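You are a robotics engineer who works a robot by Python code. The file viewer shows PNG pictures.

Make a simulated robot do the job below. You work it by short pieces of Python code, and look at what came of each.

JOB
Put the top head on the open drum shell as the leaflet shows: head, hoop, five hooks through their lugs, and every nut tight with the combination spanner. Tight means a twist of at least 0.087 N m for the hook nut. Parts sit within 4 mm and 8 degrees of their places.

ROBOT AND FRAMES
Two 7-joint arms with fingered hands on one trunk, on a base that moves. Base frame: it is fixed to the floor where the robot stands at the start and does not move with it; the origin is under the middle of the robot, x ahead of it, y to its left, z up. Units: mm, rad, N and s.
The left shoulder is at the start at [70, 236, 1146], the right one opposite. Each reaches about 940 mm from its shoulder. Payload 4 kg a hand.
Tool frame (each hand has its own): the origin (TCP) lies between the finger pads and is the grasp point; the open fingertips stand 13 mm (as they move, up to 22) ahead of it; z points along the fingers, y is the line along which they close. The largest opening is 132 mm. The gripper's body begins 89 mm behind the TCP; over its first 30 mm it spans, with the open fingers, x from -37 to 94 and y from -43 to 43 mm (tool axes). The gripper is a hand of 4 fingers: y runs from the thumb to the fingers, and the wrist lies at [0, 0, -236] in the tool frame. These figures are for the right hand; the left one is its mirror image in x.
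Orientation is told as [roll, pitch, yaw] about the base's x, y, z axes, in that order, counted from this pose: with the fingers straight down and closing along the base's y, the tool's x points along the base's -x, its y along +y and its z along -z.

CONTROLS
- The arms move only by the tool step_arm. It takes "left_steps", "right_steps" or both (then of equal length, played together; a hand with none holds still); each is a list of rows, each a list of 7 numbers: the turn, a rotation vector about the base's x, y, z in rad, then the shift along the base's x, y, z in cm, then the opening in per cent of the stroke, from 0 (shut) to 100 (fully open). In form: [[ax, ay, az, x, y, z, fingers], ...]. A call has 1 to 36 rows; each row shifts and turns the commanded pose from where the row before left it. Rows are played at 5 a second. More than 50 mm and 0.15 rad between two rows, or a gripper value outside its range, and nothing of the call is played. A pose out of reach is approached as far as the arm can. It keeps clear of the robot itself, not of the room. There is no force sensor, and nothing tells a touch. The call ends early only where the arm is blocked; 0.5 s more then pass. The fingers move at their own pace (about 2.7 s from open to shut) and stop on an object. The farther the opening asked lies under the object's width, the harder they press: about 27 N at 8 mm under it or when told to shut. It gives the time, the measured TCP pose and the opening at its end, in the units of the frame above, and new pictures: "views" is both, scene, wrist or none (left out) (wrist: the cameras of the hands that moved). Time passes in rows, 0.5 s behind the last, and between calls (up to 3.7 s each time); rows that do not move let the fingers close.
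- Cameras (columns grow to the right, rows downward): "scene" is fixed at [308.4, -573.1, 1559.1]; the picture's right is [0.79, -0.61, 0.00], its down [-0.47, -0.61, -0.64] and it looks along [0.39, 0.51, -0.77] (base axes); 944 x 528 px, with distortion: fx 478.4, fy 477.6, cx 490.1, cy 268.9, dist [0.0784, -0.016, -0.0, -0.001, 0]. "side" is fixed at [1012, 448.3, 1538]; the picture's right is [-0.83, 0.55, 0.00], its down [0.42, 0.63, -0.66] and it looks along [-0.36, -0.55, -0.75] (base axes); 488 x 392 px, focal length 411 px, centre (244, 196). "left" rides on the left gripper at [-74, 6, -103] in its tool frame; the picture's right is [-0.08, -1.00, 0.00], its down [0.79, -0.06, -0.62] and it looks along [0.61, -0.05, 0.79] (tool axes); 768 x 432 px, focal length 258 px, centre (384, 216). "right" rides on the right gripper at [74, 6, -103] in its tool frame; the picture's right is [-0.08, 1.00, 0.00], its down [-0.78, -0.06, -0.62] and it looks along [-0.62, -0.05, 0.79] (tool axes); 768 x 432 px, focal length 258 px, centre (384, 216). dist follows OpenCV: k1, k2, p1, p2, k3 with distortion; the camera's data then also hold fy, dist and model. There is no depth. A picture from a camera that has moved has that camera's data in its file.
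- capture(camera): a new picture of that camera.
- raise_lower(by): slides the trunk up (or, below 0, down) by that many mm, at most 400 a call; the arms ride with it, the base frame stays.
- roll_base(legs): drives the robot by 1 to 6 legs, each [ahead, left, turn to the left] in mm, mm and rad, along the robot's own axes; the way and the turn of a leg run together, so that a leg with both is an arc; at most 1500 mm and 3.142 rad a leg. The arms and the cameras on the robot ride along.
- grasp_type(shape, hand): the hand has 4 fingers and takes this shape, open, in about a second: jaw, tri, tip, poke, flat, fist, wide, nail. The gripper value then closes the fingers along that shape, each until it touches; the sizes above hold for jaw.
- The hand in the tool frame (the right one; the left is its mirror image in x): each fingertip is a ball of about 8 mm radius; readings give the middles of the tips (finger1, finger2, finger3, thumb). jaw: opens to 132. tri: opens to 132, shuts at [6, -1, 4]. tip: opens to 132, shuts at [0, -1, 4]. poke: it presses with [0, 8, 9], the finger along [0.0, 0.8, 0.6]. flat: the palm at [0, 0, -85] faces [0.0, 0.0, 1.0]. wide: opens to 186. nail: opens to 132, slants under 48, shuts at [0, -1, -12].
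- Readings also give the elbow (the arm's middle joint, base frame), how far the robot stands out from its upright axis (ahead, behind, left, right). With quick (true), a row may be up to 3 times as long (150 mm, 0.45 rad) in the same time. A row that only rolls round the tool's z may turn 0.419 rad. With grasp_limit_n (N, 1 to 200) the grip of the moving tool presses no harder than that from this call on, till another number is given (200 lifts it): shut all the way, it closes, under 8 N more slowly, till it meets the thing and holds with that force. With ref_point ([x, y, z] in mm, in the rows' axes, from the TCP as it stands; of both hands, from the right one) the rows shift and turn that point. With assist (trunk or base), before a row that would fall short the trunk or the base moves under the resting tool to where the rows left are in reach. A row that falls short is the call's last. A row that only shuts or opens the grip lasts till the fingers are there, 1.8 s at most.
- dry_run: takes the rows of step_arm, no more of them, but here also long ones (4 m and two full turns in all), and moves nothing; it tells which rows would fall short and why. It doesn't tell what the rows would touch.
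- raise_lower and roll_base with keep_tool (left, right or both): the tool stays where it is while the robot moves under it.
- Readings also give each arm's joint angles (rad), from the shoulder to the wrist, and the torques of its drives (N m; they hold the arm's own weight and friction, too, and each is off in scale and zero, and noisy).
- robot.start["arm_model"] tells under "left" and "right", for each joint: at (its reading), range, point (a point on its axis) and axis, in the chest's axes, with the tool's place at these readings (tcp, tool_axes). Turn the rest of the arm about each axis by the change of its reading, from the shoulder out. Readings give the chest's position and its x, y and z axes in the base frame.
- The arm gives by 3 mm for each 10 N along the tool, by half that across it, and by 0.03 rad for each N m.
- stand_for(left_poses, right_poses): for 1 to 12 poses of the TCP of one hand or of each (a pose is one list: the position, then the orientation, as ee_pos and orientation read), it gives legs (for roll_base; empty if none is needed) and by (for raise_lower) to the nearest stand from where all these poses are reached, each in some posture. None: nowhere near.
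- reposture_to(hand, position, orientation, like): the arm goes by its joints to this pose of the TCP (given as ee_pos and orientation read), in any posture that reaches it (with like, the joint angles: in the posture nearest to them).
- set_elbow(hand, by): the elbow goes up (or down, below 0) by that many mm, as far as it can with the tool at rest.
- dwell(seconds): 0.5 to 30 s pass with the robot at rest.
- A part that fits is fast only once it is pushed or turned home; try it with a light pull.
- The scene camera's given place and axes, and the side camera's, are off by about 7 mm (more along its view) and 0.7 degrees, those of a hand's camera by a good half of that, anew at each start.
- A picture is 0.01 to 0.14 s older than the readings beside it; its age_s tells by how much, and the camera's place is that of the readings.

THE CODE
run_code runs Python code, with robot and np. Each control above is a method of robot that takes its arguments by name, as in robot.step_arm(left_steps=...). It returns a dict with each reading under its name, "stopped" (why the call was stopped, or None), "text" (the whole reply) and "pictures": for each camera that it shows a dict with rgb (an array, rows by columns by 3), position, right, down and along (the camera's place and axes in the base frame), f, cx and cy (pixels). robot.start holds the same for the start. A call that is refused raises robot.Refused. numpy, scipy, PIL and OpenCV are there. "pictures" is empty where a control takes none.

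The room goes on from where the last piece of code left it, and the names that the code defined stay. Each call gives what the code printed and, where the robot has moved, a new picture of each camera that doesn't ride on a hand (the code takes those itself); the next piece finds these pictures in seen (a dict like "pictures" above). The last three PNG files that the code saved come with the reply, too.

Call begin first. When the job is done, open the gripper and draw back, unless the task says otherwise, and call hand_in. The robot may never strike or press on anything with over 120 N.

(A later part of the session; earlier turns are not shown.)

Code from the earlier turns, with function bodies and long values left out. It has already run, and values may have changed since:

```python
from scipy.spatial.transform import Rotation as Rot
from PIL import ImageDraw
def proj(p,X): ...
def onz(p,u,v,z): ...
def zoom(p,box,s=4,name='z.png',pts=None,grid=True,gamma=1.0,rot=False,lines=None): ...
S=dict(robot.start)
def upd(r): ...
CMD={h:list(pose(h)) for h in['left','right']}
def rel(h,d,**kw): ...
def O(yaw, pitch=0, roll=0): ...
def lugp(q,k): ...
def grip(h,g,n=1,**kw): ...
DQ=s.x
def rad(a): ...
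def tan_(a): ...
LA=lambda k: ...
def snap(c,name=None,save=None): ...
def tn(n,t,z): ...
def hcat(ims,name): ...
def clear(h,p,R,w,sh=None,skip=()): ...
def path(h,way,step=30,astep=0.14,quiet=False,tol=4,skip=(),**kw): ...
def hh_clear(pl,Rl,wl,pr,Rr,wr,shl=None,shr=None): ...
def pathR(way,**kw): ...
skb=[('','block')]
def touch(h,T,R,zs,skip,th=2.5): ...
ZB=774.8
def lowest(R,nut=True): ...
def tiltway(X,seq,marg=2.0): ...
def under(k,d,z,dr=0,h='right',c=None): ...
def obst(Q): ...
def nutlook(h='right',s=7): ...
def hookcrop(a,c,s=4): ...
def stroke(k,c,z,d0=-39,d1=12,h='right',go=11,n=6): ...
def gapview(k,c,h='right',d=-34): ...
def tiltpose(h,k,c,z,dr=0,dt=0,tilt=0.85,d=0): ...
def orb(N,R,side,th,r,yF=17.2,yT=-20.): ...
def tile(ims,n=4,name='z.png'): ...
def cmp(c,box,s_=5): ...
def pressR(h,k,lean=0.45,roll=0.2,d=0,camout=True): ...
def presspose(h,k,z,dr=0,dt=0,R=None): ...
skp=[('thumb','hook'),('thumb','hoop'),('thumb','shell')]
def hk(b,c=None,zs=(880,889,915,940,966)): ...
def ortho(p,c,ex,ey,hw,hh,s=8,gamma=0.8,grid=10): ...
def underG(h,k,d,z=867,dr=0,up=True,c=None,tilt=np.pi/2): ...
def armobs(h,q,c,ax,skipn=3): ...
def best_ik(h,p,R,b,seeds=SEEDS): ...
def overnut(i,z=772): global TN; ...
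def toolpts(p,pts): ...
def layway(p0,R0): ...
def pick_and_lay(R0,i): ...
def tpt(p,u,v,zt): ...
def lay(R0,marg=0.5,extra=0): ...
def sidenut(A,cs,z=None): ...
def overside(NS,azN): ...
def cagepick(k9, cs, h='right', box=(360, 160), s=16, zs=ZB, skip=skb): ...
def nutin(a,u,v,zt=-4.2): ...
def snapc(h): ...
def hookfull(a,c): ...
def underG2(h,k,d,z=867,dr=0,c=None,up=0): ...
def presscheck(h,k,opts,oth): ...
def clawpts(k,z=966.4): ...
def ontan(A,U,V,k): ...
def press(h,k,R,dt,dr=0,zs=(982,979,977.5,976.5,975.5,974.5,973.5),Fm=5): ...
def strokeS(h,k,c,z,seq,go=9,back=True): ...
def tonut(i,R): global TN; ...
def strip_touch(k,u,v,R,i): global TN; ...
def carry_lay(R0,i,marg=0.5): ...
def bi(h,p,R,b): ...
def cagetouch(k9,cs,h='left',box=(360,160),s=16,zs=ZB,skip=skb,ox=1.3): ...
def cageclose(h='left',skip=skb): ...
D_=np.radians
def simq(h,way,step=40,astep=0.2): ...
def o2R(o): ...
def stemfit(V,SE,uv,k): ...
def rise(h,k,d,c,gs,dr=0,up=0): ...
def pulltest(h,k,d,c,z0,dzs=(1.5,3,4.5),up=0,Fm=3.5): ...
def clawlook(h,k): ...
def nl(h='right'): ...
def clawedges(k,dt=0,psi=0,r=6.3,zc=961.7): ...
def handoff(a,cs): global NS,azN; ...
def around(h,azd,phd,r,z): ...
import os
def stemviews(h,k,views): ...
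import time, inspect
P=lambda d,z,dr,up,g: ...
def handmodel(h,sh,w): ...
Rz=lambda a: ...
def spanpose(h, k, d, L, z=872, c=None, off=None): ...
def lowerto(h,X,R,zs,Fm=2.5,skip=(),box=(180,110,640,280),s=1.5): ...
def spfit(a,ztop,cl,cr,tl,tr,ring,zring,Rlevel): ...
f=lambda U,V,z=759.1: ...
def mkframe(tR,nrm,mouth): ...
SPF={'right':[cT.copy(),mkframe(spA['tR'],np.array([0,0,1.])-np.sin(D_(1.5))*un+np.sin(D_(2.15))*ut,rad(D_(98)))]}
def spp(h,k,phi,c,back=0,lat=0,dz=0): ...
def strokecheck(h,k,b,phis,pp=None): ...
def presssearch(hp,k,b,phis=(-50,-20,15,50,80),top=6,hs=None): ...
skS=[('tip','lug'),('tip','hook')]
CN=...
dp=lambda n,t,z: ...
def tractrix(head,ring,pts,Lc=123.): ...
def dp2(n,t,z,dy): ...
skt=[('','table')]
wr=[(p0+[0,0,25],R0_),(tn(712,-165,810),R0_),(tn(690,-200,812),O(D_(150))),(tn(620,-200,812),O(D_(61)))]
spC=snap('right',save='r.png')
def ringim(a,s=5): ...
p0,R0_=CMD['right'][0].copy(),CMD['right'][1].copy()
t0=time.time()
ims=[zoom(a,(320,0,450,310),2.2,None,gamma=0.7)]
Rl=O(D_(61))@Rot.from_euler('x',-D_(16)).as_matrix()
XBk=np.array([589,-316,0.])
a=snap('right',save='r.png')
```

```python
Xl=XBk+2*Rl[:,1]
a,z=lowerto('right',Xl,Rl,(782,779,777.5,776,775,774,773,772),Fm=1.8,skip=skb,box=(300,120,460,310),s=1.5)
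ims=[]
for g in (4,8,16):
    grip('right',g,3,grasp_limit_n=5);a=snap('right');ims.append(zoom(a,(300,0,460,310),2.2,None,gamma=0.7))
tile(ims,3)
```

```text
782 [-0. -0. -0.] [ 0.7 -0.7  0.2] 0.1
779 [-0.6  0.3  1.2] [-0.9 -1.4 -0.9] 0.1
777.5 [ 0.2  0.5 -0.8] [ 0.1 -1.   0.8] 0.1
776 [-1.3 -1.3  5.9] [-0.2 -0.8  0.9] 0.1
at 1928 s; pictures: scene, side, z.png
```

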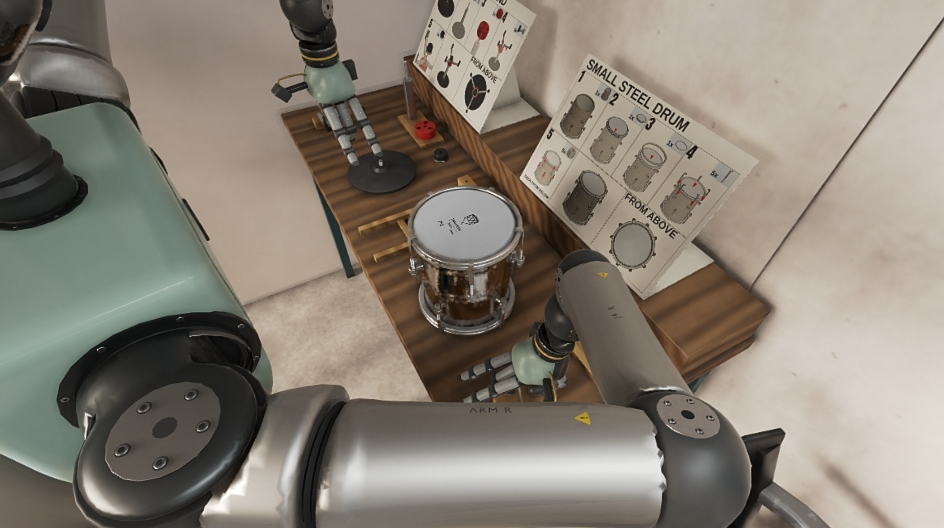

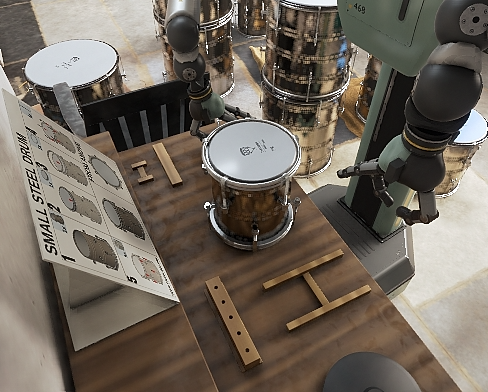

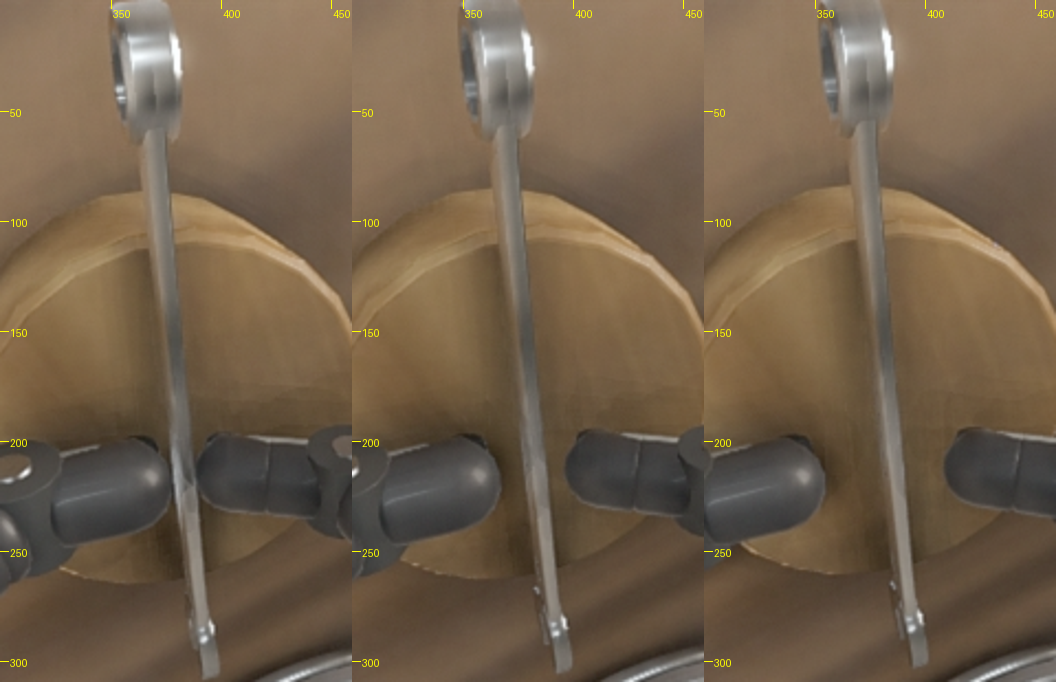

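```python
Rb=O(D_(61));pb=CMD['right'][0].copy()
grip('right',24,3)
path('right',[(np.r_[pb[:2],780]-2*Rb[:,1],Rb)],step=3,astep=0.06,skip=skb,tol=2,quiet=True);ims=[zoom(snap('right'),(300,0,460,310),2.2,None,gamma=0.7)]
for dy in(16,21):
    path('right',[(np.r_[pb[:2],780]-dy*Rb[:,1],Rb)],step=3,skip=skb,tol=2,quiet=True);ims.append(zoom(snap('right'),(300,0,460,310),2.2,None,gamma=0.7))
tile(ims,3)
```

```text
at 1932 s; pictures: scene, side, z.png
```

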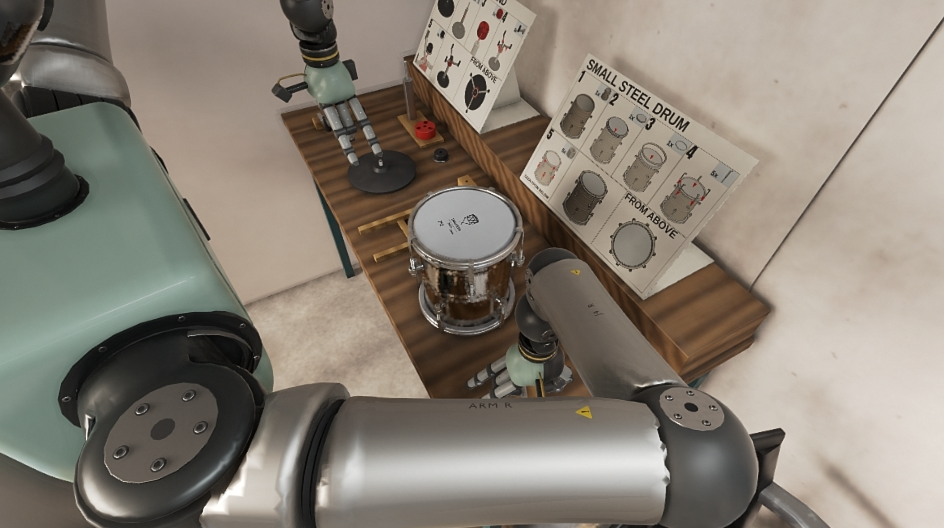

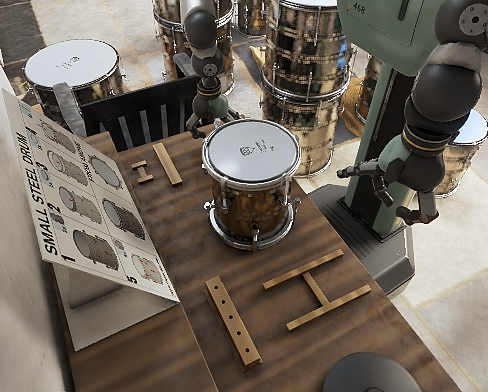

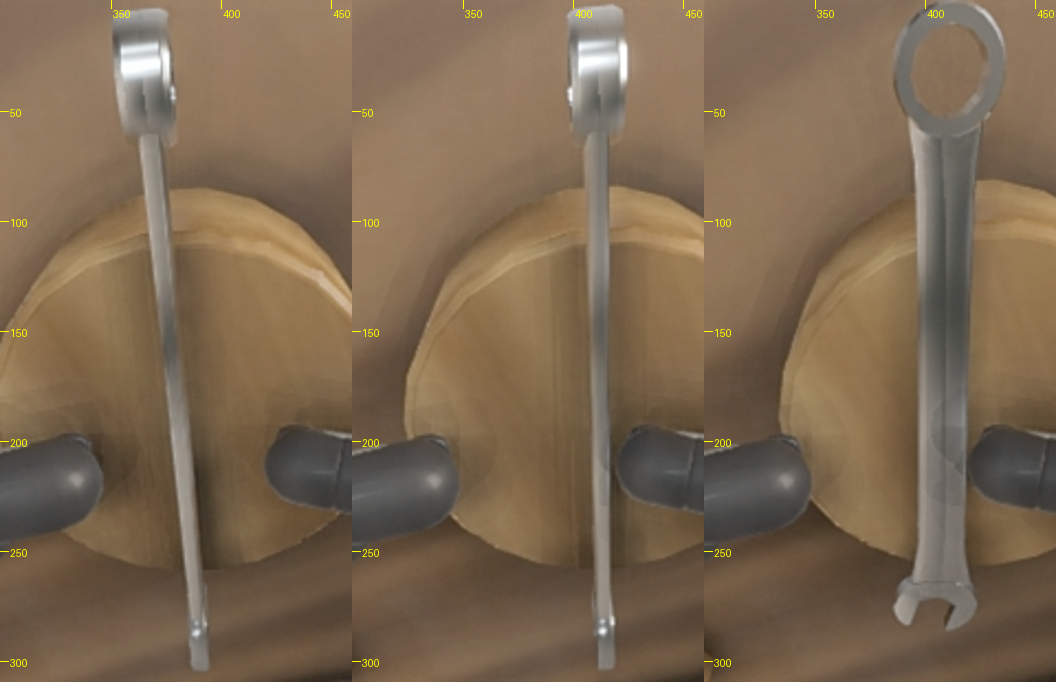

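```python
grip('right',17,3)
Xh=np.r_[pb[:2],0]-9*Rb[:,1]
path('right',[(Xh+[0,0,792]-12*Rb[:,1],Rb),(Xh+[0,0,790],Rb)],step=6,skip=skb,tol=2,quiet=True);upd(robot.dwell(seconds=0.5));a=snap('right')
def spview(a,X,R,z,name='z.png'):
    ex=np.r_[R[:2,0],0]*(1 if a['hand']=='right' else -1);ex/=np.linalg.norm(ex);ey=np.cross([0,0,1],ex)
    ortho(a,np.r_[X[:2],z],ex,ey,90,25,s=7).save(name);print('tp rel',np.round([(a['tp']-X)@ex,(a['tp']-X)@ey,a['tp'][2]],1));return ex,ey
ex,ey=spview(a,Xh,Rb,777.8)
```

```text
tp rel [  1.2   0.1 789.3]
at 1936 s; pictures: scene, side, z.png
```

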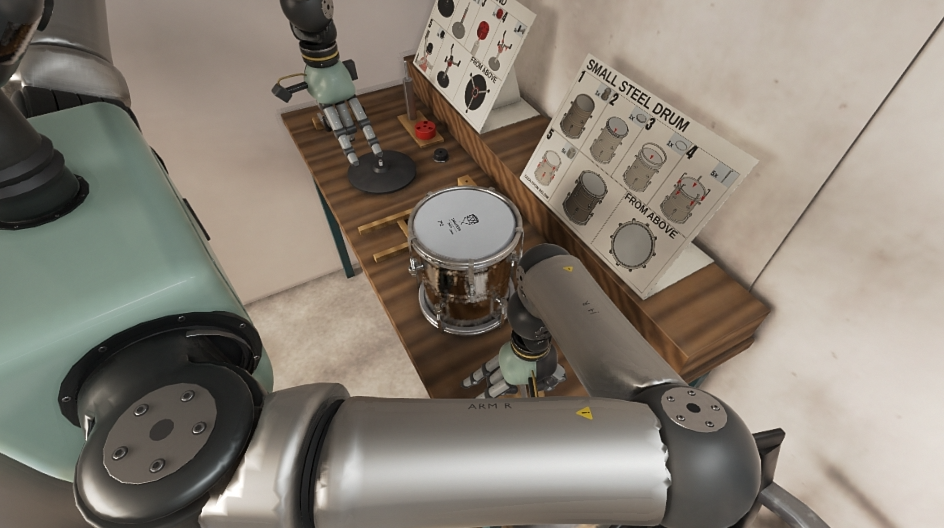

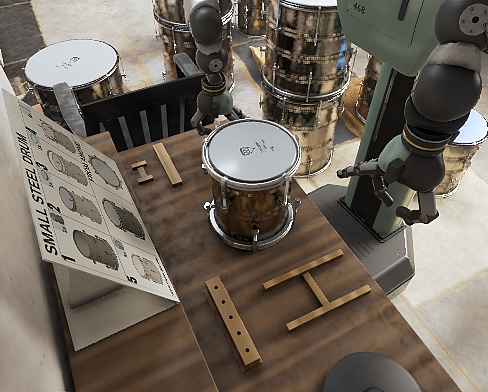

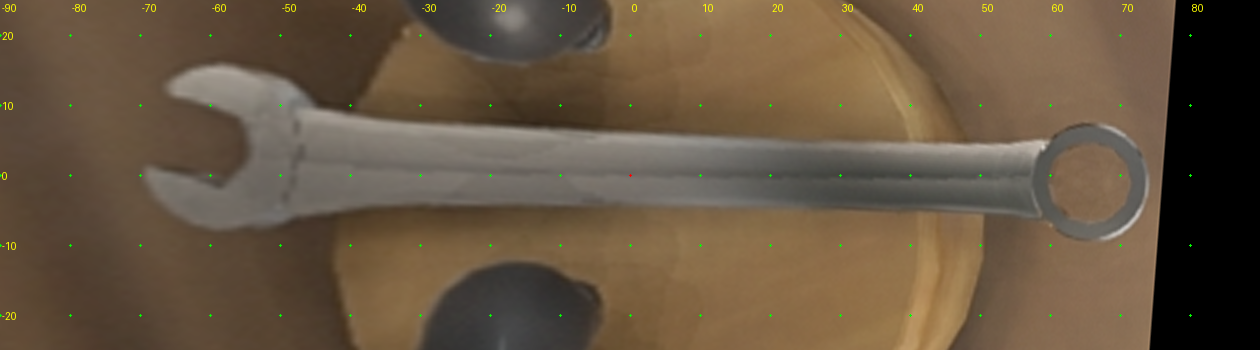

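```python
Rb2=Rz(D_(-1.3))@Rb;T=Xh+2*ex
a=touch('right',T,Rb2,ZB+np.array([6,2,0,-1.5,-2.5,-3.5,-4.5]),skb,2.2);spD0=a
NB=(320,0,450,310);ims=[zoom(a,NB,2.2,None,gamma=0.7)]
rel('right',[0,0,0.8],quiet=True,skip=skb)
grip('right',0,4,grasp_limit_n=5);a=snap('right');print(S['right_grip_width'],S['right_fingertips'][1::2]);ims.append(zoom(a,NB,2.2,None,gamma=0.7))
rel('right',[0,0,8],step=2,quiet=True,skip=skb);upd(robot.dwell(seconds=2));a=snap('right');print(S['right_grip_width']);ims.append(zoom(a,NB,2.2,None,gamma=0.7));tile(ims,3,'y.png')
def creeptest(h,n,dw=8):
    p0,R0_=CMD[h][0].copy(),CMD[h][1].copy();ims=[ringim(snap(h),4)]
    for j in range(n):
        way=[]
        for i in range(4):way+=[(p0+[5,5,2],Rz(0.29)@R0_),(p0+[-5,-5,0],Rz(-0.29)@R0_)]
        path(h,way+[(p0,R0_)],step=50,astep=0.149,quiet=True,tol=2,skip=skb);upd(robot.dwell(seconds=dw));a=snap(h);print(S['time_s'] if 'time_s' in S else '',S[h+'_grip_width'],S[h+'_fingertips'][1::2]);ims.append(ringim(a,4))
    tile(ims,5)
creeptest('right',4)
```

```text
780.8 [ -0.3  -1.7 779.9] [-0. -0. -0.]
776.8 [ -0.9  -1.3 776. ] [ 0.4 -0.3 -1.4]
774.8 [ -1.   -0.2 775.1] [-0.2 -0.6 -0.1]
773.3 [ -1.7  -1.  772.9] [ 0.9 -0.9 -0. ]
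772.3 [ -1.5  -1.  772.7] [-0.2 -0.2  3.8]
6.1 [[0.3, 10.0, -10.9], [-0.3, -12.7, -12.6]]
5.6
1958.4 2.7 [[0.5, 7.4, -11.2], [-0.3, -12.7, -11.8]]
1973.3 2.8 [[0.2, 9.5, -9.4], [0.3, -12.4, -12.1]]
1988.9 3.4 [[-0.2, 8.2, -10.8], [0.1, -12.3, -12.1]]
2003.8 2.6 [[0.2, 8.9, -9.7], [0.9, -13.2, -11.6]]
at 2004 s; pictures: scene, side, y.png, z.png
```

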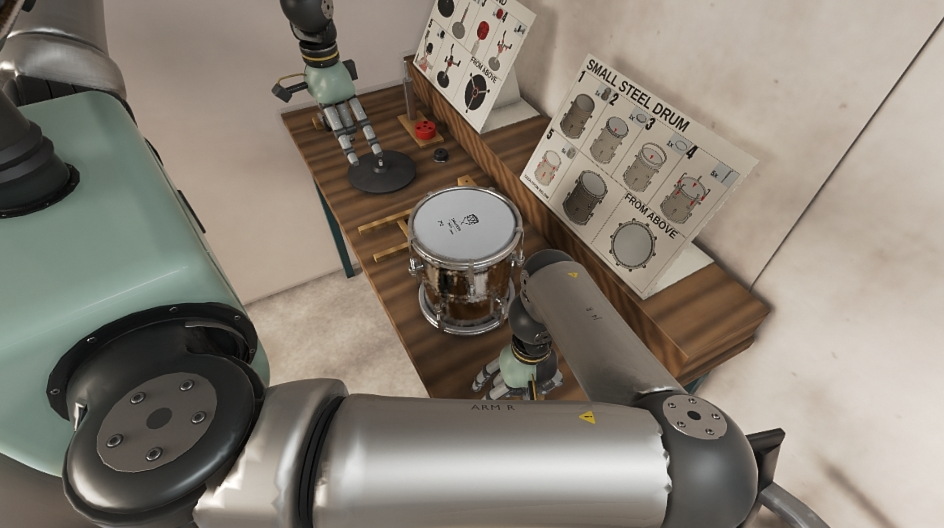

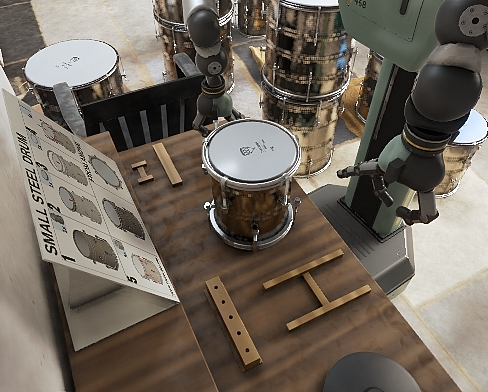

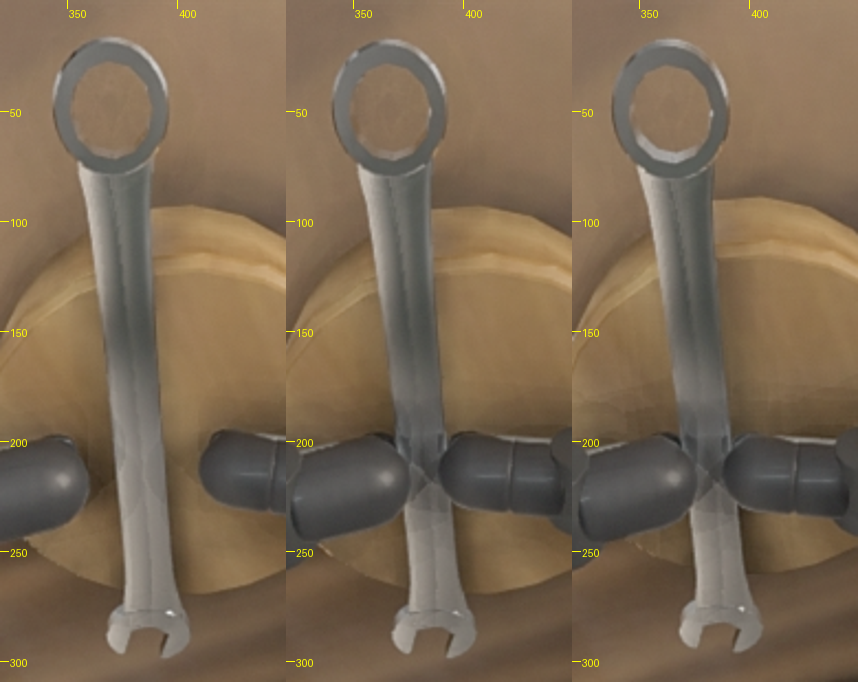

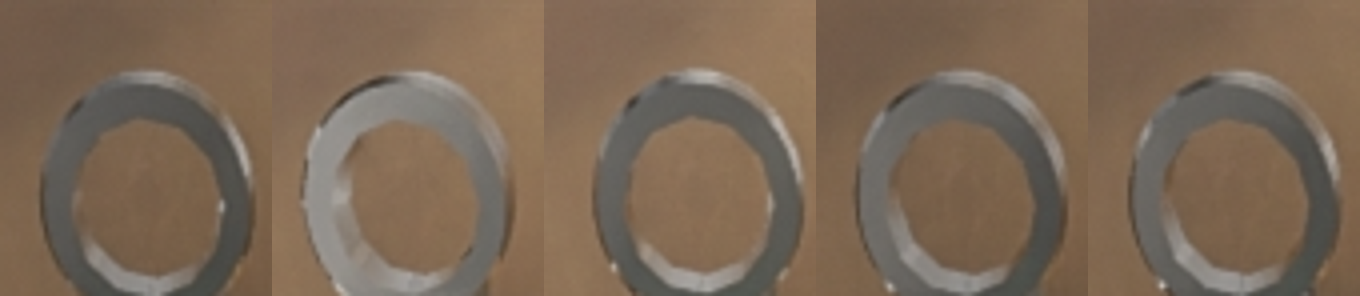

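```python
grip('right',0,3,grasp_limit_n=2.5);print(S['right_grip_width'],S['right_fingertips'])
creeptest('right',4,dw=4);os.replace('z.png','y.png')
zoom(snap('right'),(340,180,430,300),7,'z.png',gamma=0.6)
```

```text
3.8 [[23.5, 91.2, -3.7], [0.5, 10.2, -10.2], [-23.9, 90.3, -3.2], [-0.7, -12.4, -12.6]]
2015.6 3.8 [[0.3, 9.2, -11.1], [-0.6, -13.2, -12.5]]
2026.4 3.8 [[0.3, 9.2, -11.1], [-0.6, -13.2, -12.5]]
2037.3 3.8 [[0.3, 9.2, -11.1], [-0.6, -13.2, -12.5]]
2048.1 3.8 [[0.3, 9.2, -11.1], [-0.6, -13.2, -12.5]]
at 2048 s; pictures: scene, side, y.png, z.png
```

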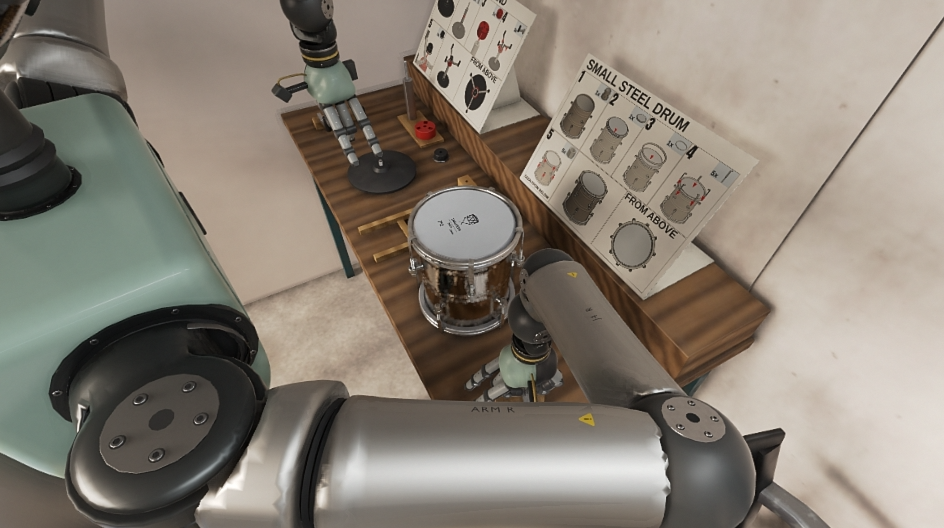

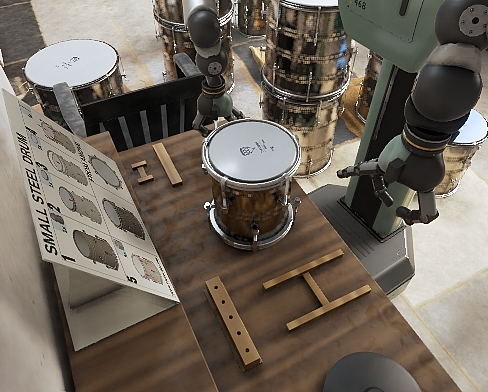

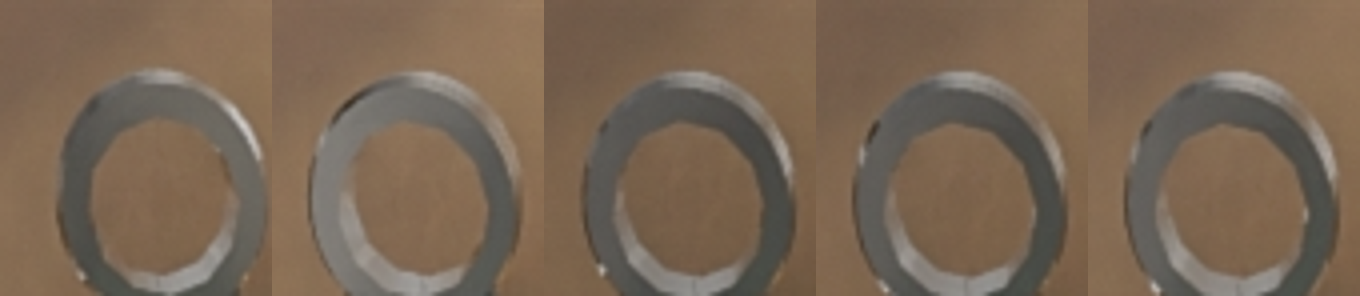

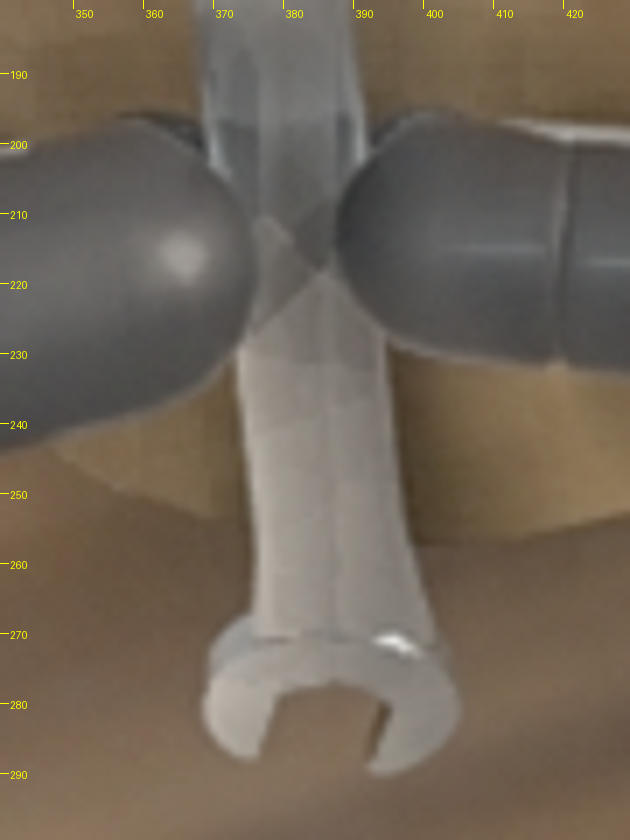

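```python
path('right',[(T+[0,0,774],Rb2)],step=2,skip=skb,tol=2,quiet=True);grip('right',8,2,grasp_limit_n=5);grip('right',16,2)
T=T-5*ex
path('right',[(T+[0,0,776],Rb2)],step=3,skip=skb,tol=2,quiet=True);path('right',[(T+[0,0,773],Rb2)],step=2,skip=skb,tol=2,quiet=True)
a=snap('right');ims=[zoom(a,NB,2.2,None,gamma=0.7)];spD0=a
grip('right',2,5,grasp_limit_n=6);a=snap('right');print(S['right_grip_width'],S['right_fingertips'][1::2]);ims.append(zoom(a,NB,2.2,None,gamma=0.7))
rel('right',[0,0,8],step=2,quiet=True,skip=skb);upd(robot.dwell(seconds=2));a=snap('right');print(S['right_grip_width']);ims.append(zoom(a,NB,2.2,None,gamma=0.7))
creeptest('right',4,dw=4);ims.append(zoom(snap('right'),NB,2.2,None,gamma=0.7));tile(ims,4,'y.png');print(S['right_fingertips'])
```

```text
5.2 [[0.6, 9.3, -10.8], [0.4, -14.3, -13.0]]
4.5
2069.6 3.5 [[0.7, 8.7, -11.4], [0.1, -14.0, -12.5]]
2080.5 3.5 [[0.5, 9.3, -10.1], [-0.1, -13.6, -11.9]]
2091.4 3.5 [[0.5, 9.3, -10.1], [-0.1, -13.6, -11.9]]
2102.2 3.5 [[0.5, 9.3, -10.1], [-0.1, -13.6, -11.9]]
[[22.7, 92.5, -4.3], [0.5, 9.3, -10.1], [-22.7, 93.4, -3.8], [-0.1, -13.6, -11.9]]
at 2102 s; pictures: scene, side, z.png, y.png
```

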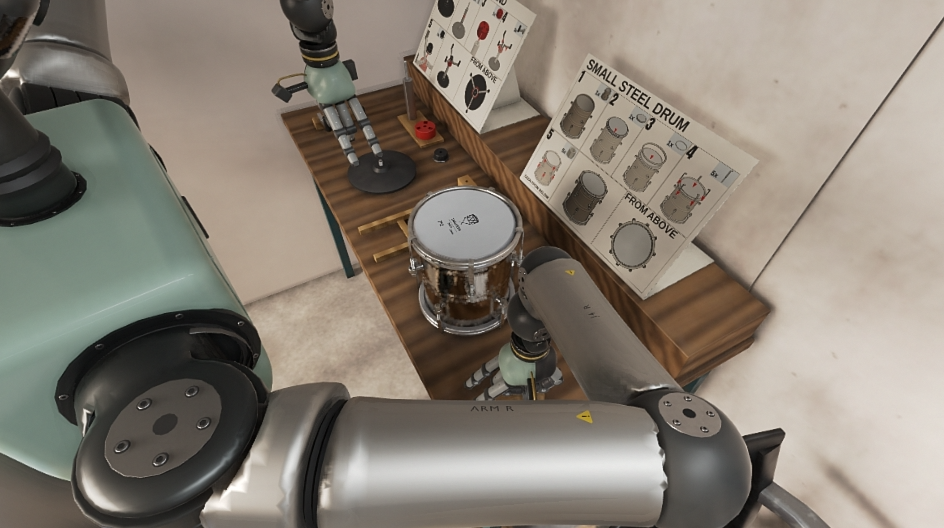

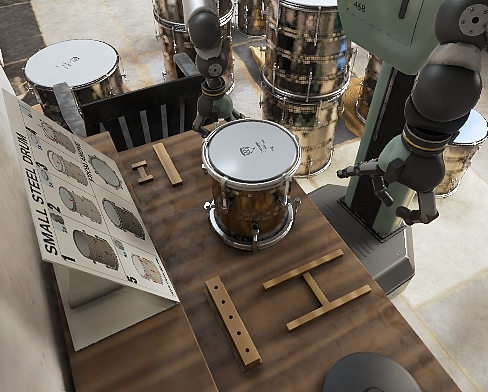

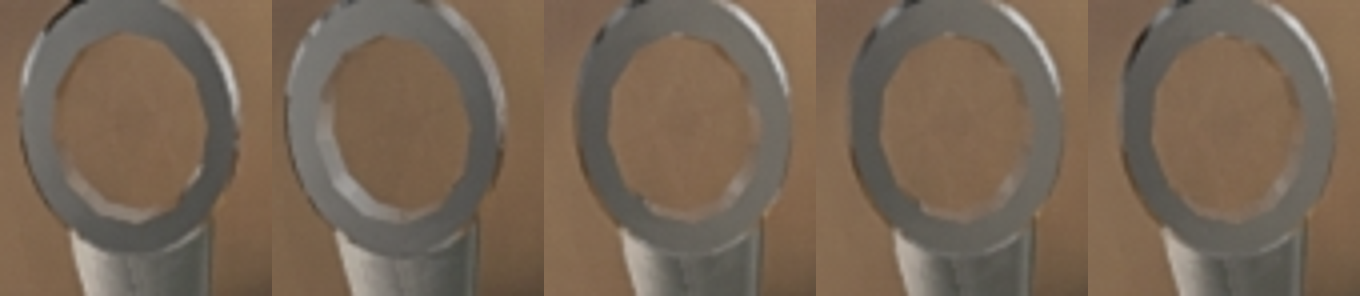

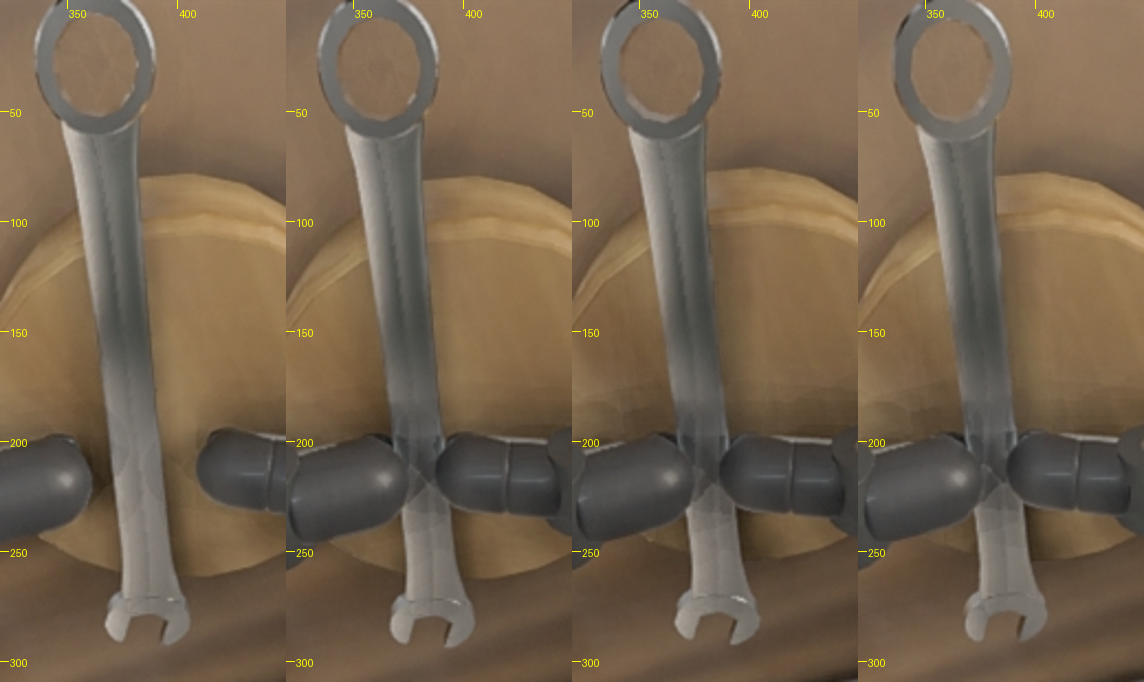

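```python
spD1=snap('right')
hcat([zoom(s_,(360,262,412,300),12,None,gamma=0.9) for s_ in(spD0,spD1)],'y.png')
for s_ in(spD0,):ortho(s_,np.r_[T[:2],778.3],ex,ey,80,20,s=8).save('z.png');print((s_['tp']-T)@ex,(s_['tp']-T)@ey,s_['tp'][2])
```

```text
0.3814018594324517 -0.016571356882377222 773.1597429745507
at 2102 s; pictures: y.png, z.png
```

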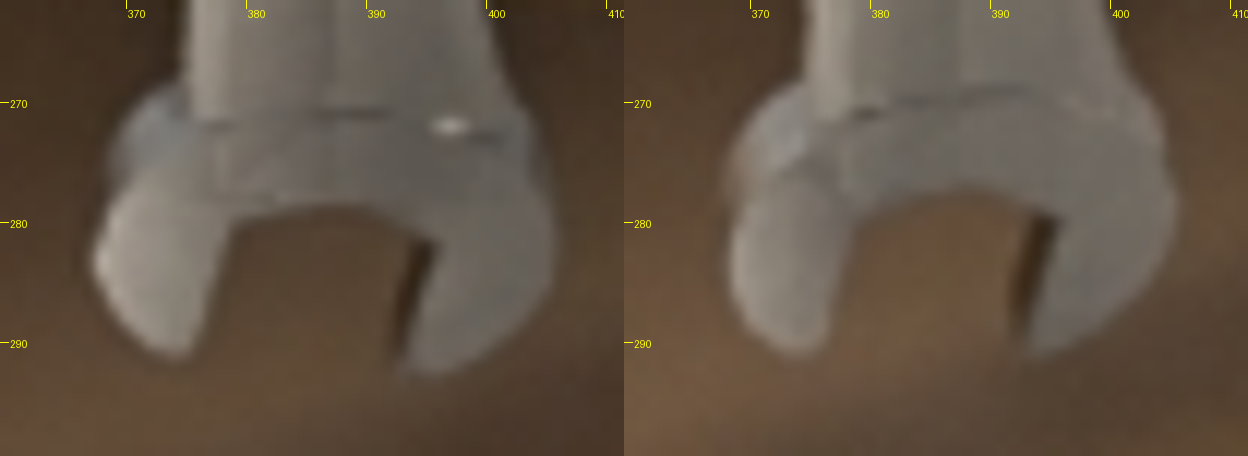

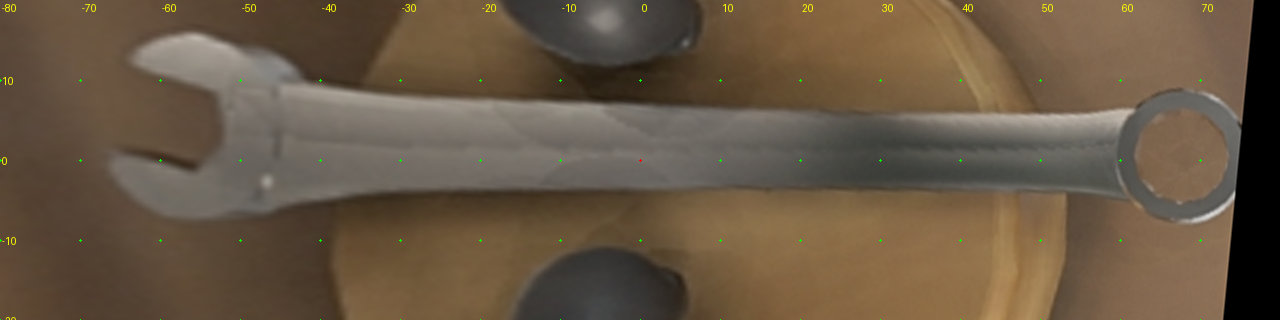

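```python
def setframe(h,a,X,ex,ey,c2,zt,mouth2,sag=1.0,pitch=0.7):
    cW=np.r_[X[:2],zt-2-sag]+c2[0]*ex+c2[1]*ey
    SPF[h]=[a['tR'].T@(cW-a['tp']),mkframe(a['tR'],np.array([0,0,1.])-np.sin(D_(pitch))*ex,mouth2[0]*ex+mouth2[1]*ey)];print(np.round(SPF[h][0],1),np.round(SPF[h][1],3))
setframe('right',spD0,T,ex,ey,(-57.3,4.25),778.3,(np.cos(D_(164.3)),np.sin(D_(164.3))))
for ph in(-60,-50,-15,20,35,45):print(ph,clear('right',*spp('right',1,ph,CN[1]),4,sh='nail'))
p1,R1=spp('right',1,-15,CN[1],back=25)
wr=[(CMD['right'][0]+[0,0,30],None),(spp('right',1,-15,CN[1],back=60)),(p1,R1)];print(simq('right',wr));pathR(wr,step=15,skip=skb)
upd(robot.dwell(seconds=0.5));a=snap('right',save='r.png')
def jawpt(h):return CMD[h][0]+CMD[h][1]@SPF[h][0]
zoom(a,(350,260,430,340),10,'z.png',gamma=0.8,pts=[CN[1]]);print(S['right_grip_width'])
```

```text
[-57.8  -2.9  -2.3] [[ 0.969  0.249 -0.01 ]
 [ 0.249 -0.969  0.002]
 [-0.009 -0.004 -1.   ]]
-60 (-0.8, 'spare', 'flange')
-50 (8.5, 'palm', 'hoop')
-15 (15.1, 'palm', 'hook1')
20 (10.7, 'palm', 'hoop')
35 (1.8, 'palm', 'hoop')
45 (-4.4, 'palm', 'hoop')
((0.23, 4, 3), (31, 'hook1', 24), array([ 1.95,  0.43, -2.08,  2.17, -1.09,  0.09,  0.62]))
hand-hand (271.4, 'sparetip', 'box')
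right p=[ 554.3 -220.8  868. ] o=[-0.003 -0.006  1.051] w=3.5 err=[-1.7  0.  -0.7] aerr=[-0.005 -0.002  0.001] q=[ 1.83  0.48 -1.94  2.18 -1.24  0.05  0.62]
3.5
at 2106 s; pictures: scene, side, r.png, z.png
```

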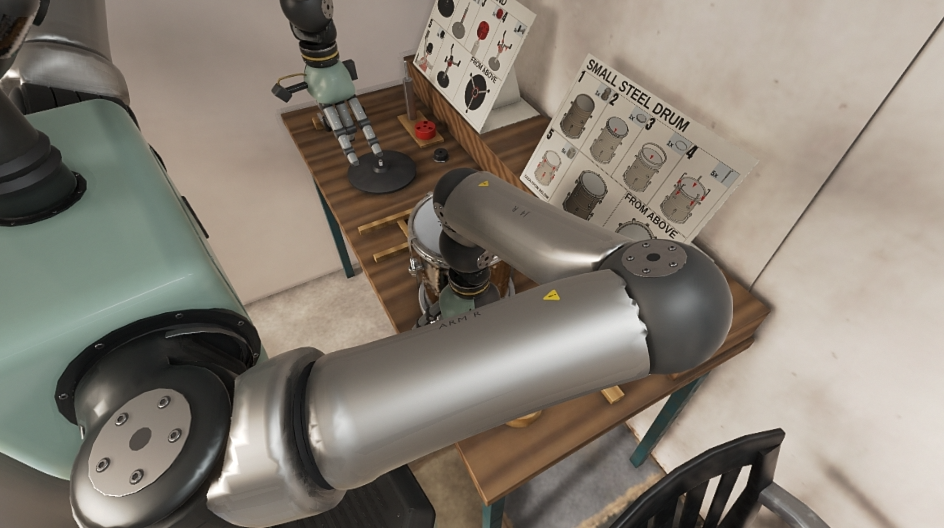

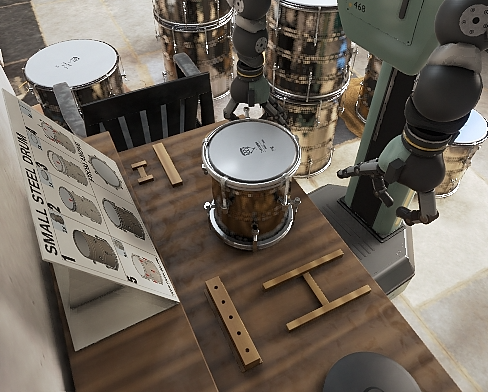

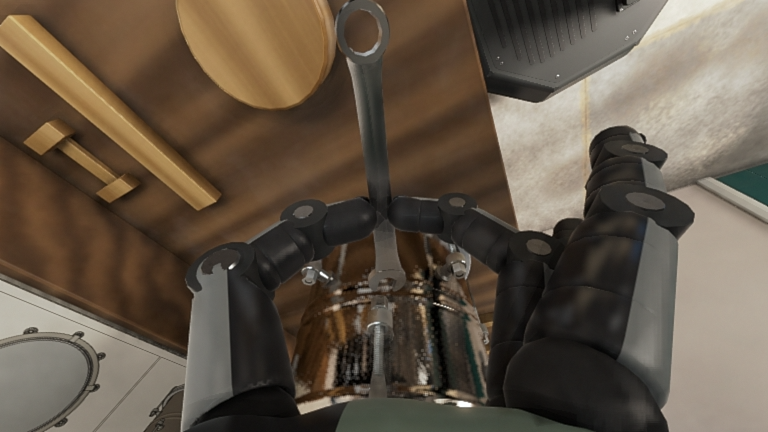

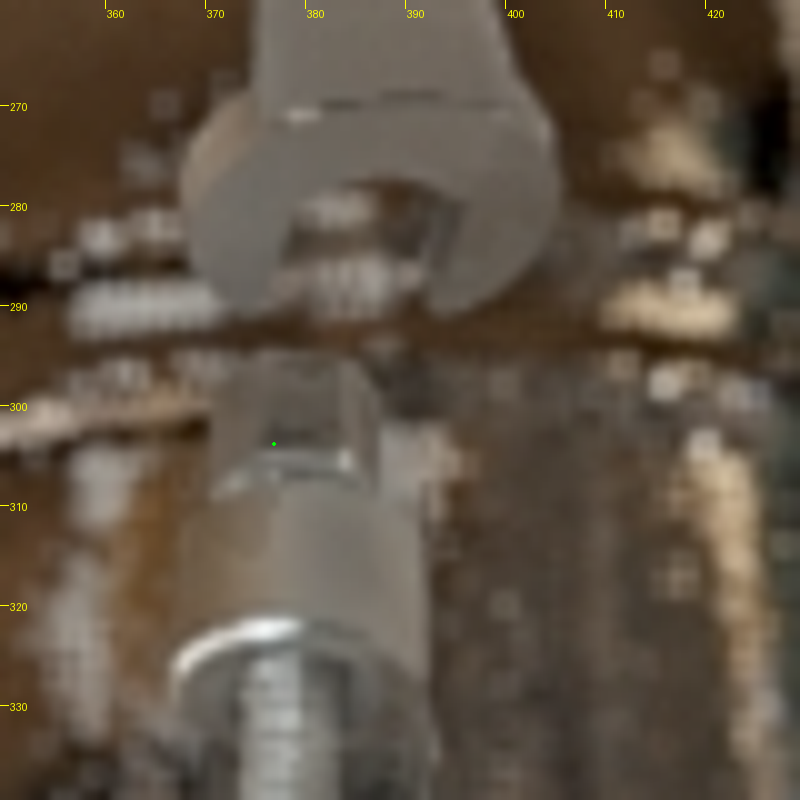

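```python
def presssearch(hp,k,b,phis=(-48,-15,18),top=6,leans=(0.75,0.9,1.05,1.2),ds=range(-60,61,15),mh=4):
    hs='right' if hp=='left' else 'left';c=np.r_[lugp(DQ,k)[:2],873];SPs=[spp(hs,k,ph,c) for ph in phis];out=[]
    for camout in(True,False):
        for lean in leans:
            for d in ds:
                for roll in(0.1,0.25):
                    R=pressR(hp,k,lean,roll,d,camout);pp=presspose(hp,k,975,dr=0.5,R=R)
                    cl=clear(hp,*pp,32,sh='tip',skip=skp)
                    if cl[0]<2:continue
                    hh=min((hh_clear(*pp,32,*s_,4,'tip','nail') if hp=='left' else hh_clear(*s_,4,*pp,32,'nail','tip')) for s_ in SPs)
                    out.append((hh[0],cl,camout,lean,d,roll,hh[1:]))
    out.sort(reverse=True);n=0
    for o in out:
        R=pressR(hp,k,o[3],o[5],o[4],o[2]);r=bi(hp,*presspose(hp,k,975,R=R),b)
        print(o,r);n+=1
        if n>=top or o[0]<mh:break
presssearch('left',1,(152,-122,0,1200),top=14)
```

```text
(10.3, (6.8, 'sparedist', 'hook2'), True, 1.05, 0, 0.25, ('thumbdist', 'box')) (0.46, 7, (24, 'shell'), [1.6, 0.8, -1.7, 1.8, -0.5, 0.6, 2.5])
(8.7, (9.3, 'thumbtip', 'flange'), True, 0.9, 0, 0.25, ('thumbdist', 'box')) (0.46, 7, (40, 'shell'), [1.6, 0.8, -1.7, 1.9, -0.6, 0.5, 2.5])
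(8.5, (6.0, 'sparetip', 'hoop'), True, 1.05, 15, 0.25, ('thumbdist', 'body')) (0.32, 7, (24, 'shell'), [1.4, 0.9, -1.6, 2.0, -0.5, 0.3, 2.7])
(8.4, (9.2, 'thumbtip', 'flange'), False, 0.75, 0, 0.25, ('fintip', 'palm')) (0.54, 5, (54, 'shell'), [1.8, 0.4, -1.9, 1.6, -0.9, 1.0, -0.8])
(8.3, (9.2, 'thumbtip', 'flange'), False, 0.75, -15, 0.25, ('thumbdist', 'body')) (0.44, 5, (54, 'shell'), [1.9, 0.2, -2.1, 1.4, -1.0, 1.2, -1.1])
(7.3, (4.1, 'spare', 'hook2'), True, 1.05, 0, 0.1, ('fintip', 'palm')) (0.52, 7, (24, 'shell'), [1.6, 0.7, -1.8, 1.7, -0.6, 0.8, 2.5])
(7.2, (9.3, 'thumbtip', 'flange'), True, 0.9, 15, 0.25, ('thumbdist', 'body')) (0.41, 7, (40, 'shell'), [1.1, 0.8, -1.0, 2.0, -1.0, 0.1, 2.6])
(7.1, (7.5, 'fintip', 'hoop'), True, 0.9, 0, 0.1, ('fintip', 'palm')) (0.52, 7, (39, 'shell'), [1.6, 0.6, -1.7, 1.8, -0.7, 0.7, 2.5])
(7.1, (5.8, 'fintip', 'hoop'), False, 0.75, -15, 0.1, ('thumbdist', 'box')) (0.54, 3, (53, 'shell'), [1.9, 0.4, -2.0, 1.6, -0.9, 1.0, -0.9])
(6.8, (9.2, 'thumbtip', 'flange'), True, 0.75, 0, 0.25, ('thumbdist', 'box')) (0.45, 5, (54, 'shell'), [1.4, 0.7, -1.4, 1.9, -1.0, 0.3, 2.5])
(5.5, (9.2, 'thumbtip', 'flange'), True, 0.75, 15, 0.25, ('thumb', 'box')) (0.31, 7, (54, 'shell'), [1.2, 0.7, -1.1, 2.1, -1.1, 0.0, 2.7])
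(5.5, (6.3, 'fintip', 'shell'), False, 0.75, -30, 0.1, ('thumbdist', 'body')) (0.42, 3, (53, 'shell'), [2.0, 0.2, -2.1, 1.4, -1.0, 1.2, -1.3])
(5.4, (8.1, 'fintip', 'hoop'), True, 0.75, 0, 0.1, ('thumbdist', 'box')) (0.51, 7, (53, 'shell'), [1.7, 0.6, -1.7, 1.8, -0.8, 0.6, 2.5])
(4.5, (2.1, 'sparetip', 'shell'), True, 0.9, 30, 0.1, ('thumbdist', 'body')) (0.23, 7, (39, 'shell'), [1.0, 0.7, -0.9, 2.1, -1.1, -0.0, 2.8])
at 2106 s; pictures: none, as the robot has not moved
```

```python
def hexpts(c,k,ph,H=8.):
    V=[np.array(c,float)+5.77*rad(LA(k)+D_(ph+60*i)) for i in range(6)];return V
def nutov(a,c,k,ph,half=22,s=12,gamma=0.8,H=8.,jaw=None):
    u,v=proj(a,c)[0];x0,y0=int(u-half),int(v-half);im=zoom(a,(x0,y0,x0+2*half,y0+2*half),s,None,gamma=gamma,grid=False);d=ImageDraw.Draw(im)
    vd=a['position']-c;vd[2]=0;vd/=np.linalg.norm(vd)
    for V in hexpts(c,k,ph):
        if (V-c)@vd>-2.5:
            for dz in(-H/2,H/2):
                U,W=(proj(a,V+[0,0,dz])[0]-[x0,y0]+.5)*s;d.ellipse([U-2,W-2,U+2,W+2],fill=(0,255,0))
    return im
def viewaz(a,c,k):
    vd=a['position']-c;return (np.degrees(np.arctan2(vd[1],vd[0])-LA(k))+180)%360-180
va=viewaz(a,CN[1],1);print(va)
Xn=onz(a,379,303.9,871.5);print(Xn-CN[1]);c1=CN[1]+((Xn-CN[1])@tan_(LA(1)+D_(va)))*tan_(LA(1)+D_(va));ph1=va-2-30;print(c1,ph1)
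i1=nutov(a,c1,1,ph1)
path('right',[spp('right',1,ph1,c1,back=25),spp('right',1,ph1,c1,back=17)],step=8,astep=0.1,skip=skS);upd(robot.dwell(seconds=0.5));a=snap('right');print(np.round(a['tp']-CMD['right'][0],1))
hcat([i1,nutov(a,c1,1,ph1,half=30,s=10)],'z.png')
```

```text
-6.5285078853307255
[-1.132  0.803  0.   ]
[ 603.573 -153.489  871.5  ] -38.528507885330725
right p=[ 538.7 -192.9  867.8] o=[-0.004 -0.01   0.64 ] w=3.5 err=[-1.1 -0.9 -0.9] aerr=[-0.004 -0.004  0.   ] q=[ 1.86  0.38 -1.95  2.2  -1.2   0.05  1.14]
[-1.7 -0.1 -0.5]
at 2108 s; pictures: scene, side, z.png
```

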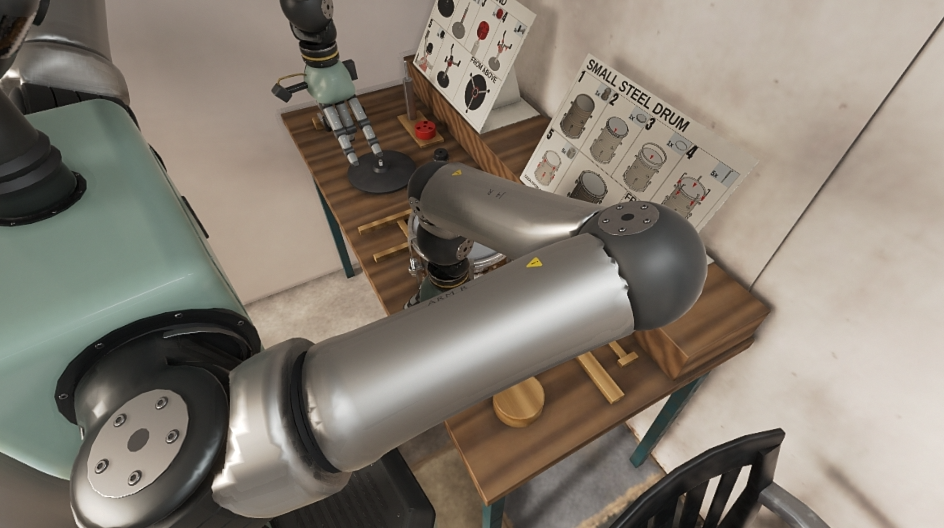

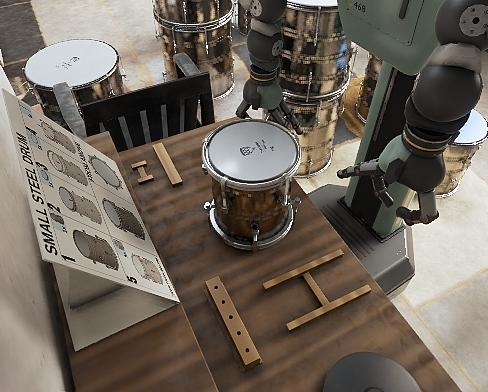

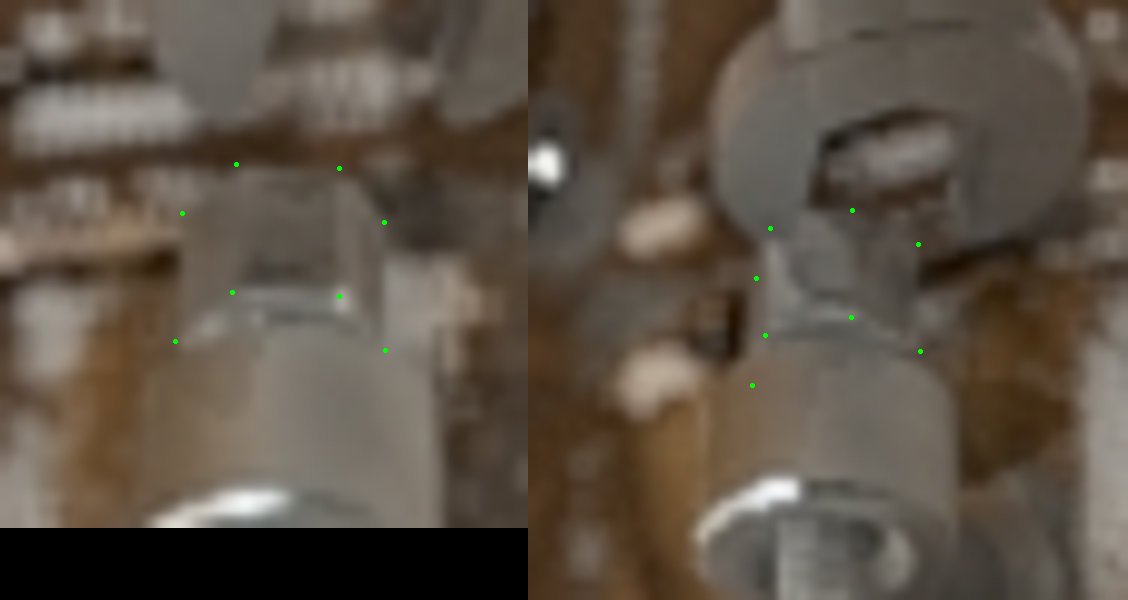

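```python
HB=(356,258,416,318)
def jim(a,s=6):return zoom(a,HB,s,None,gamma=0.8,grid=False)
ims=[];rs=[]
for bk in(12,9,6.5,4,2,0):
    path('right',[spp('right',1,ph1,c1,back=bk)],step=3,skip=skS,quiet=True);a=snap('right');ims.append(jim(a));rs.append(ringim(a,3));print(bk,np.round(a['tp']-CMD['right'][0],1),S['right_grip_width'])
tile(ims,3);tile(rs,6,'y.png')
```

```text
12 [-1.   0.5 -0.5] 3.5
9 [-0.8 -0.5 -1.2] 3.5
6.5 [-1.8  0.2 -0.5] 3.7
4 [-0.7 -0.9 -0.1] 4.1
2 [-1.9 -0.1 -0.4] 4.1
0 [-2.1 -0.6 -1.2] 4.2
at 2112 s; pictures: scene, side, z.png, y.png
```

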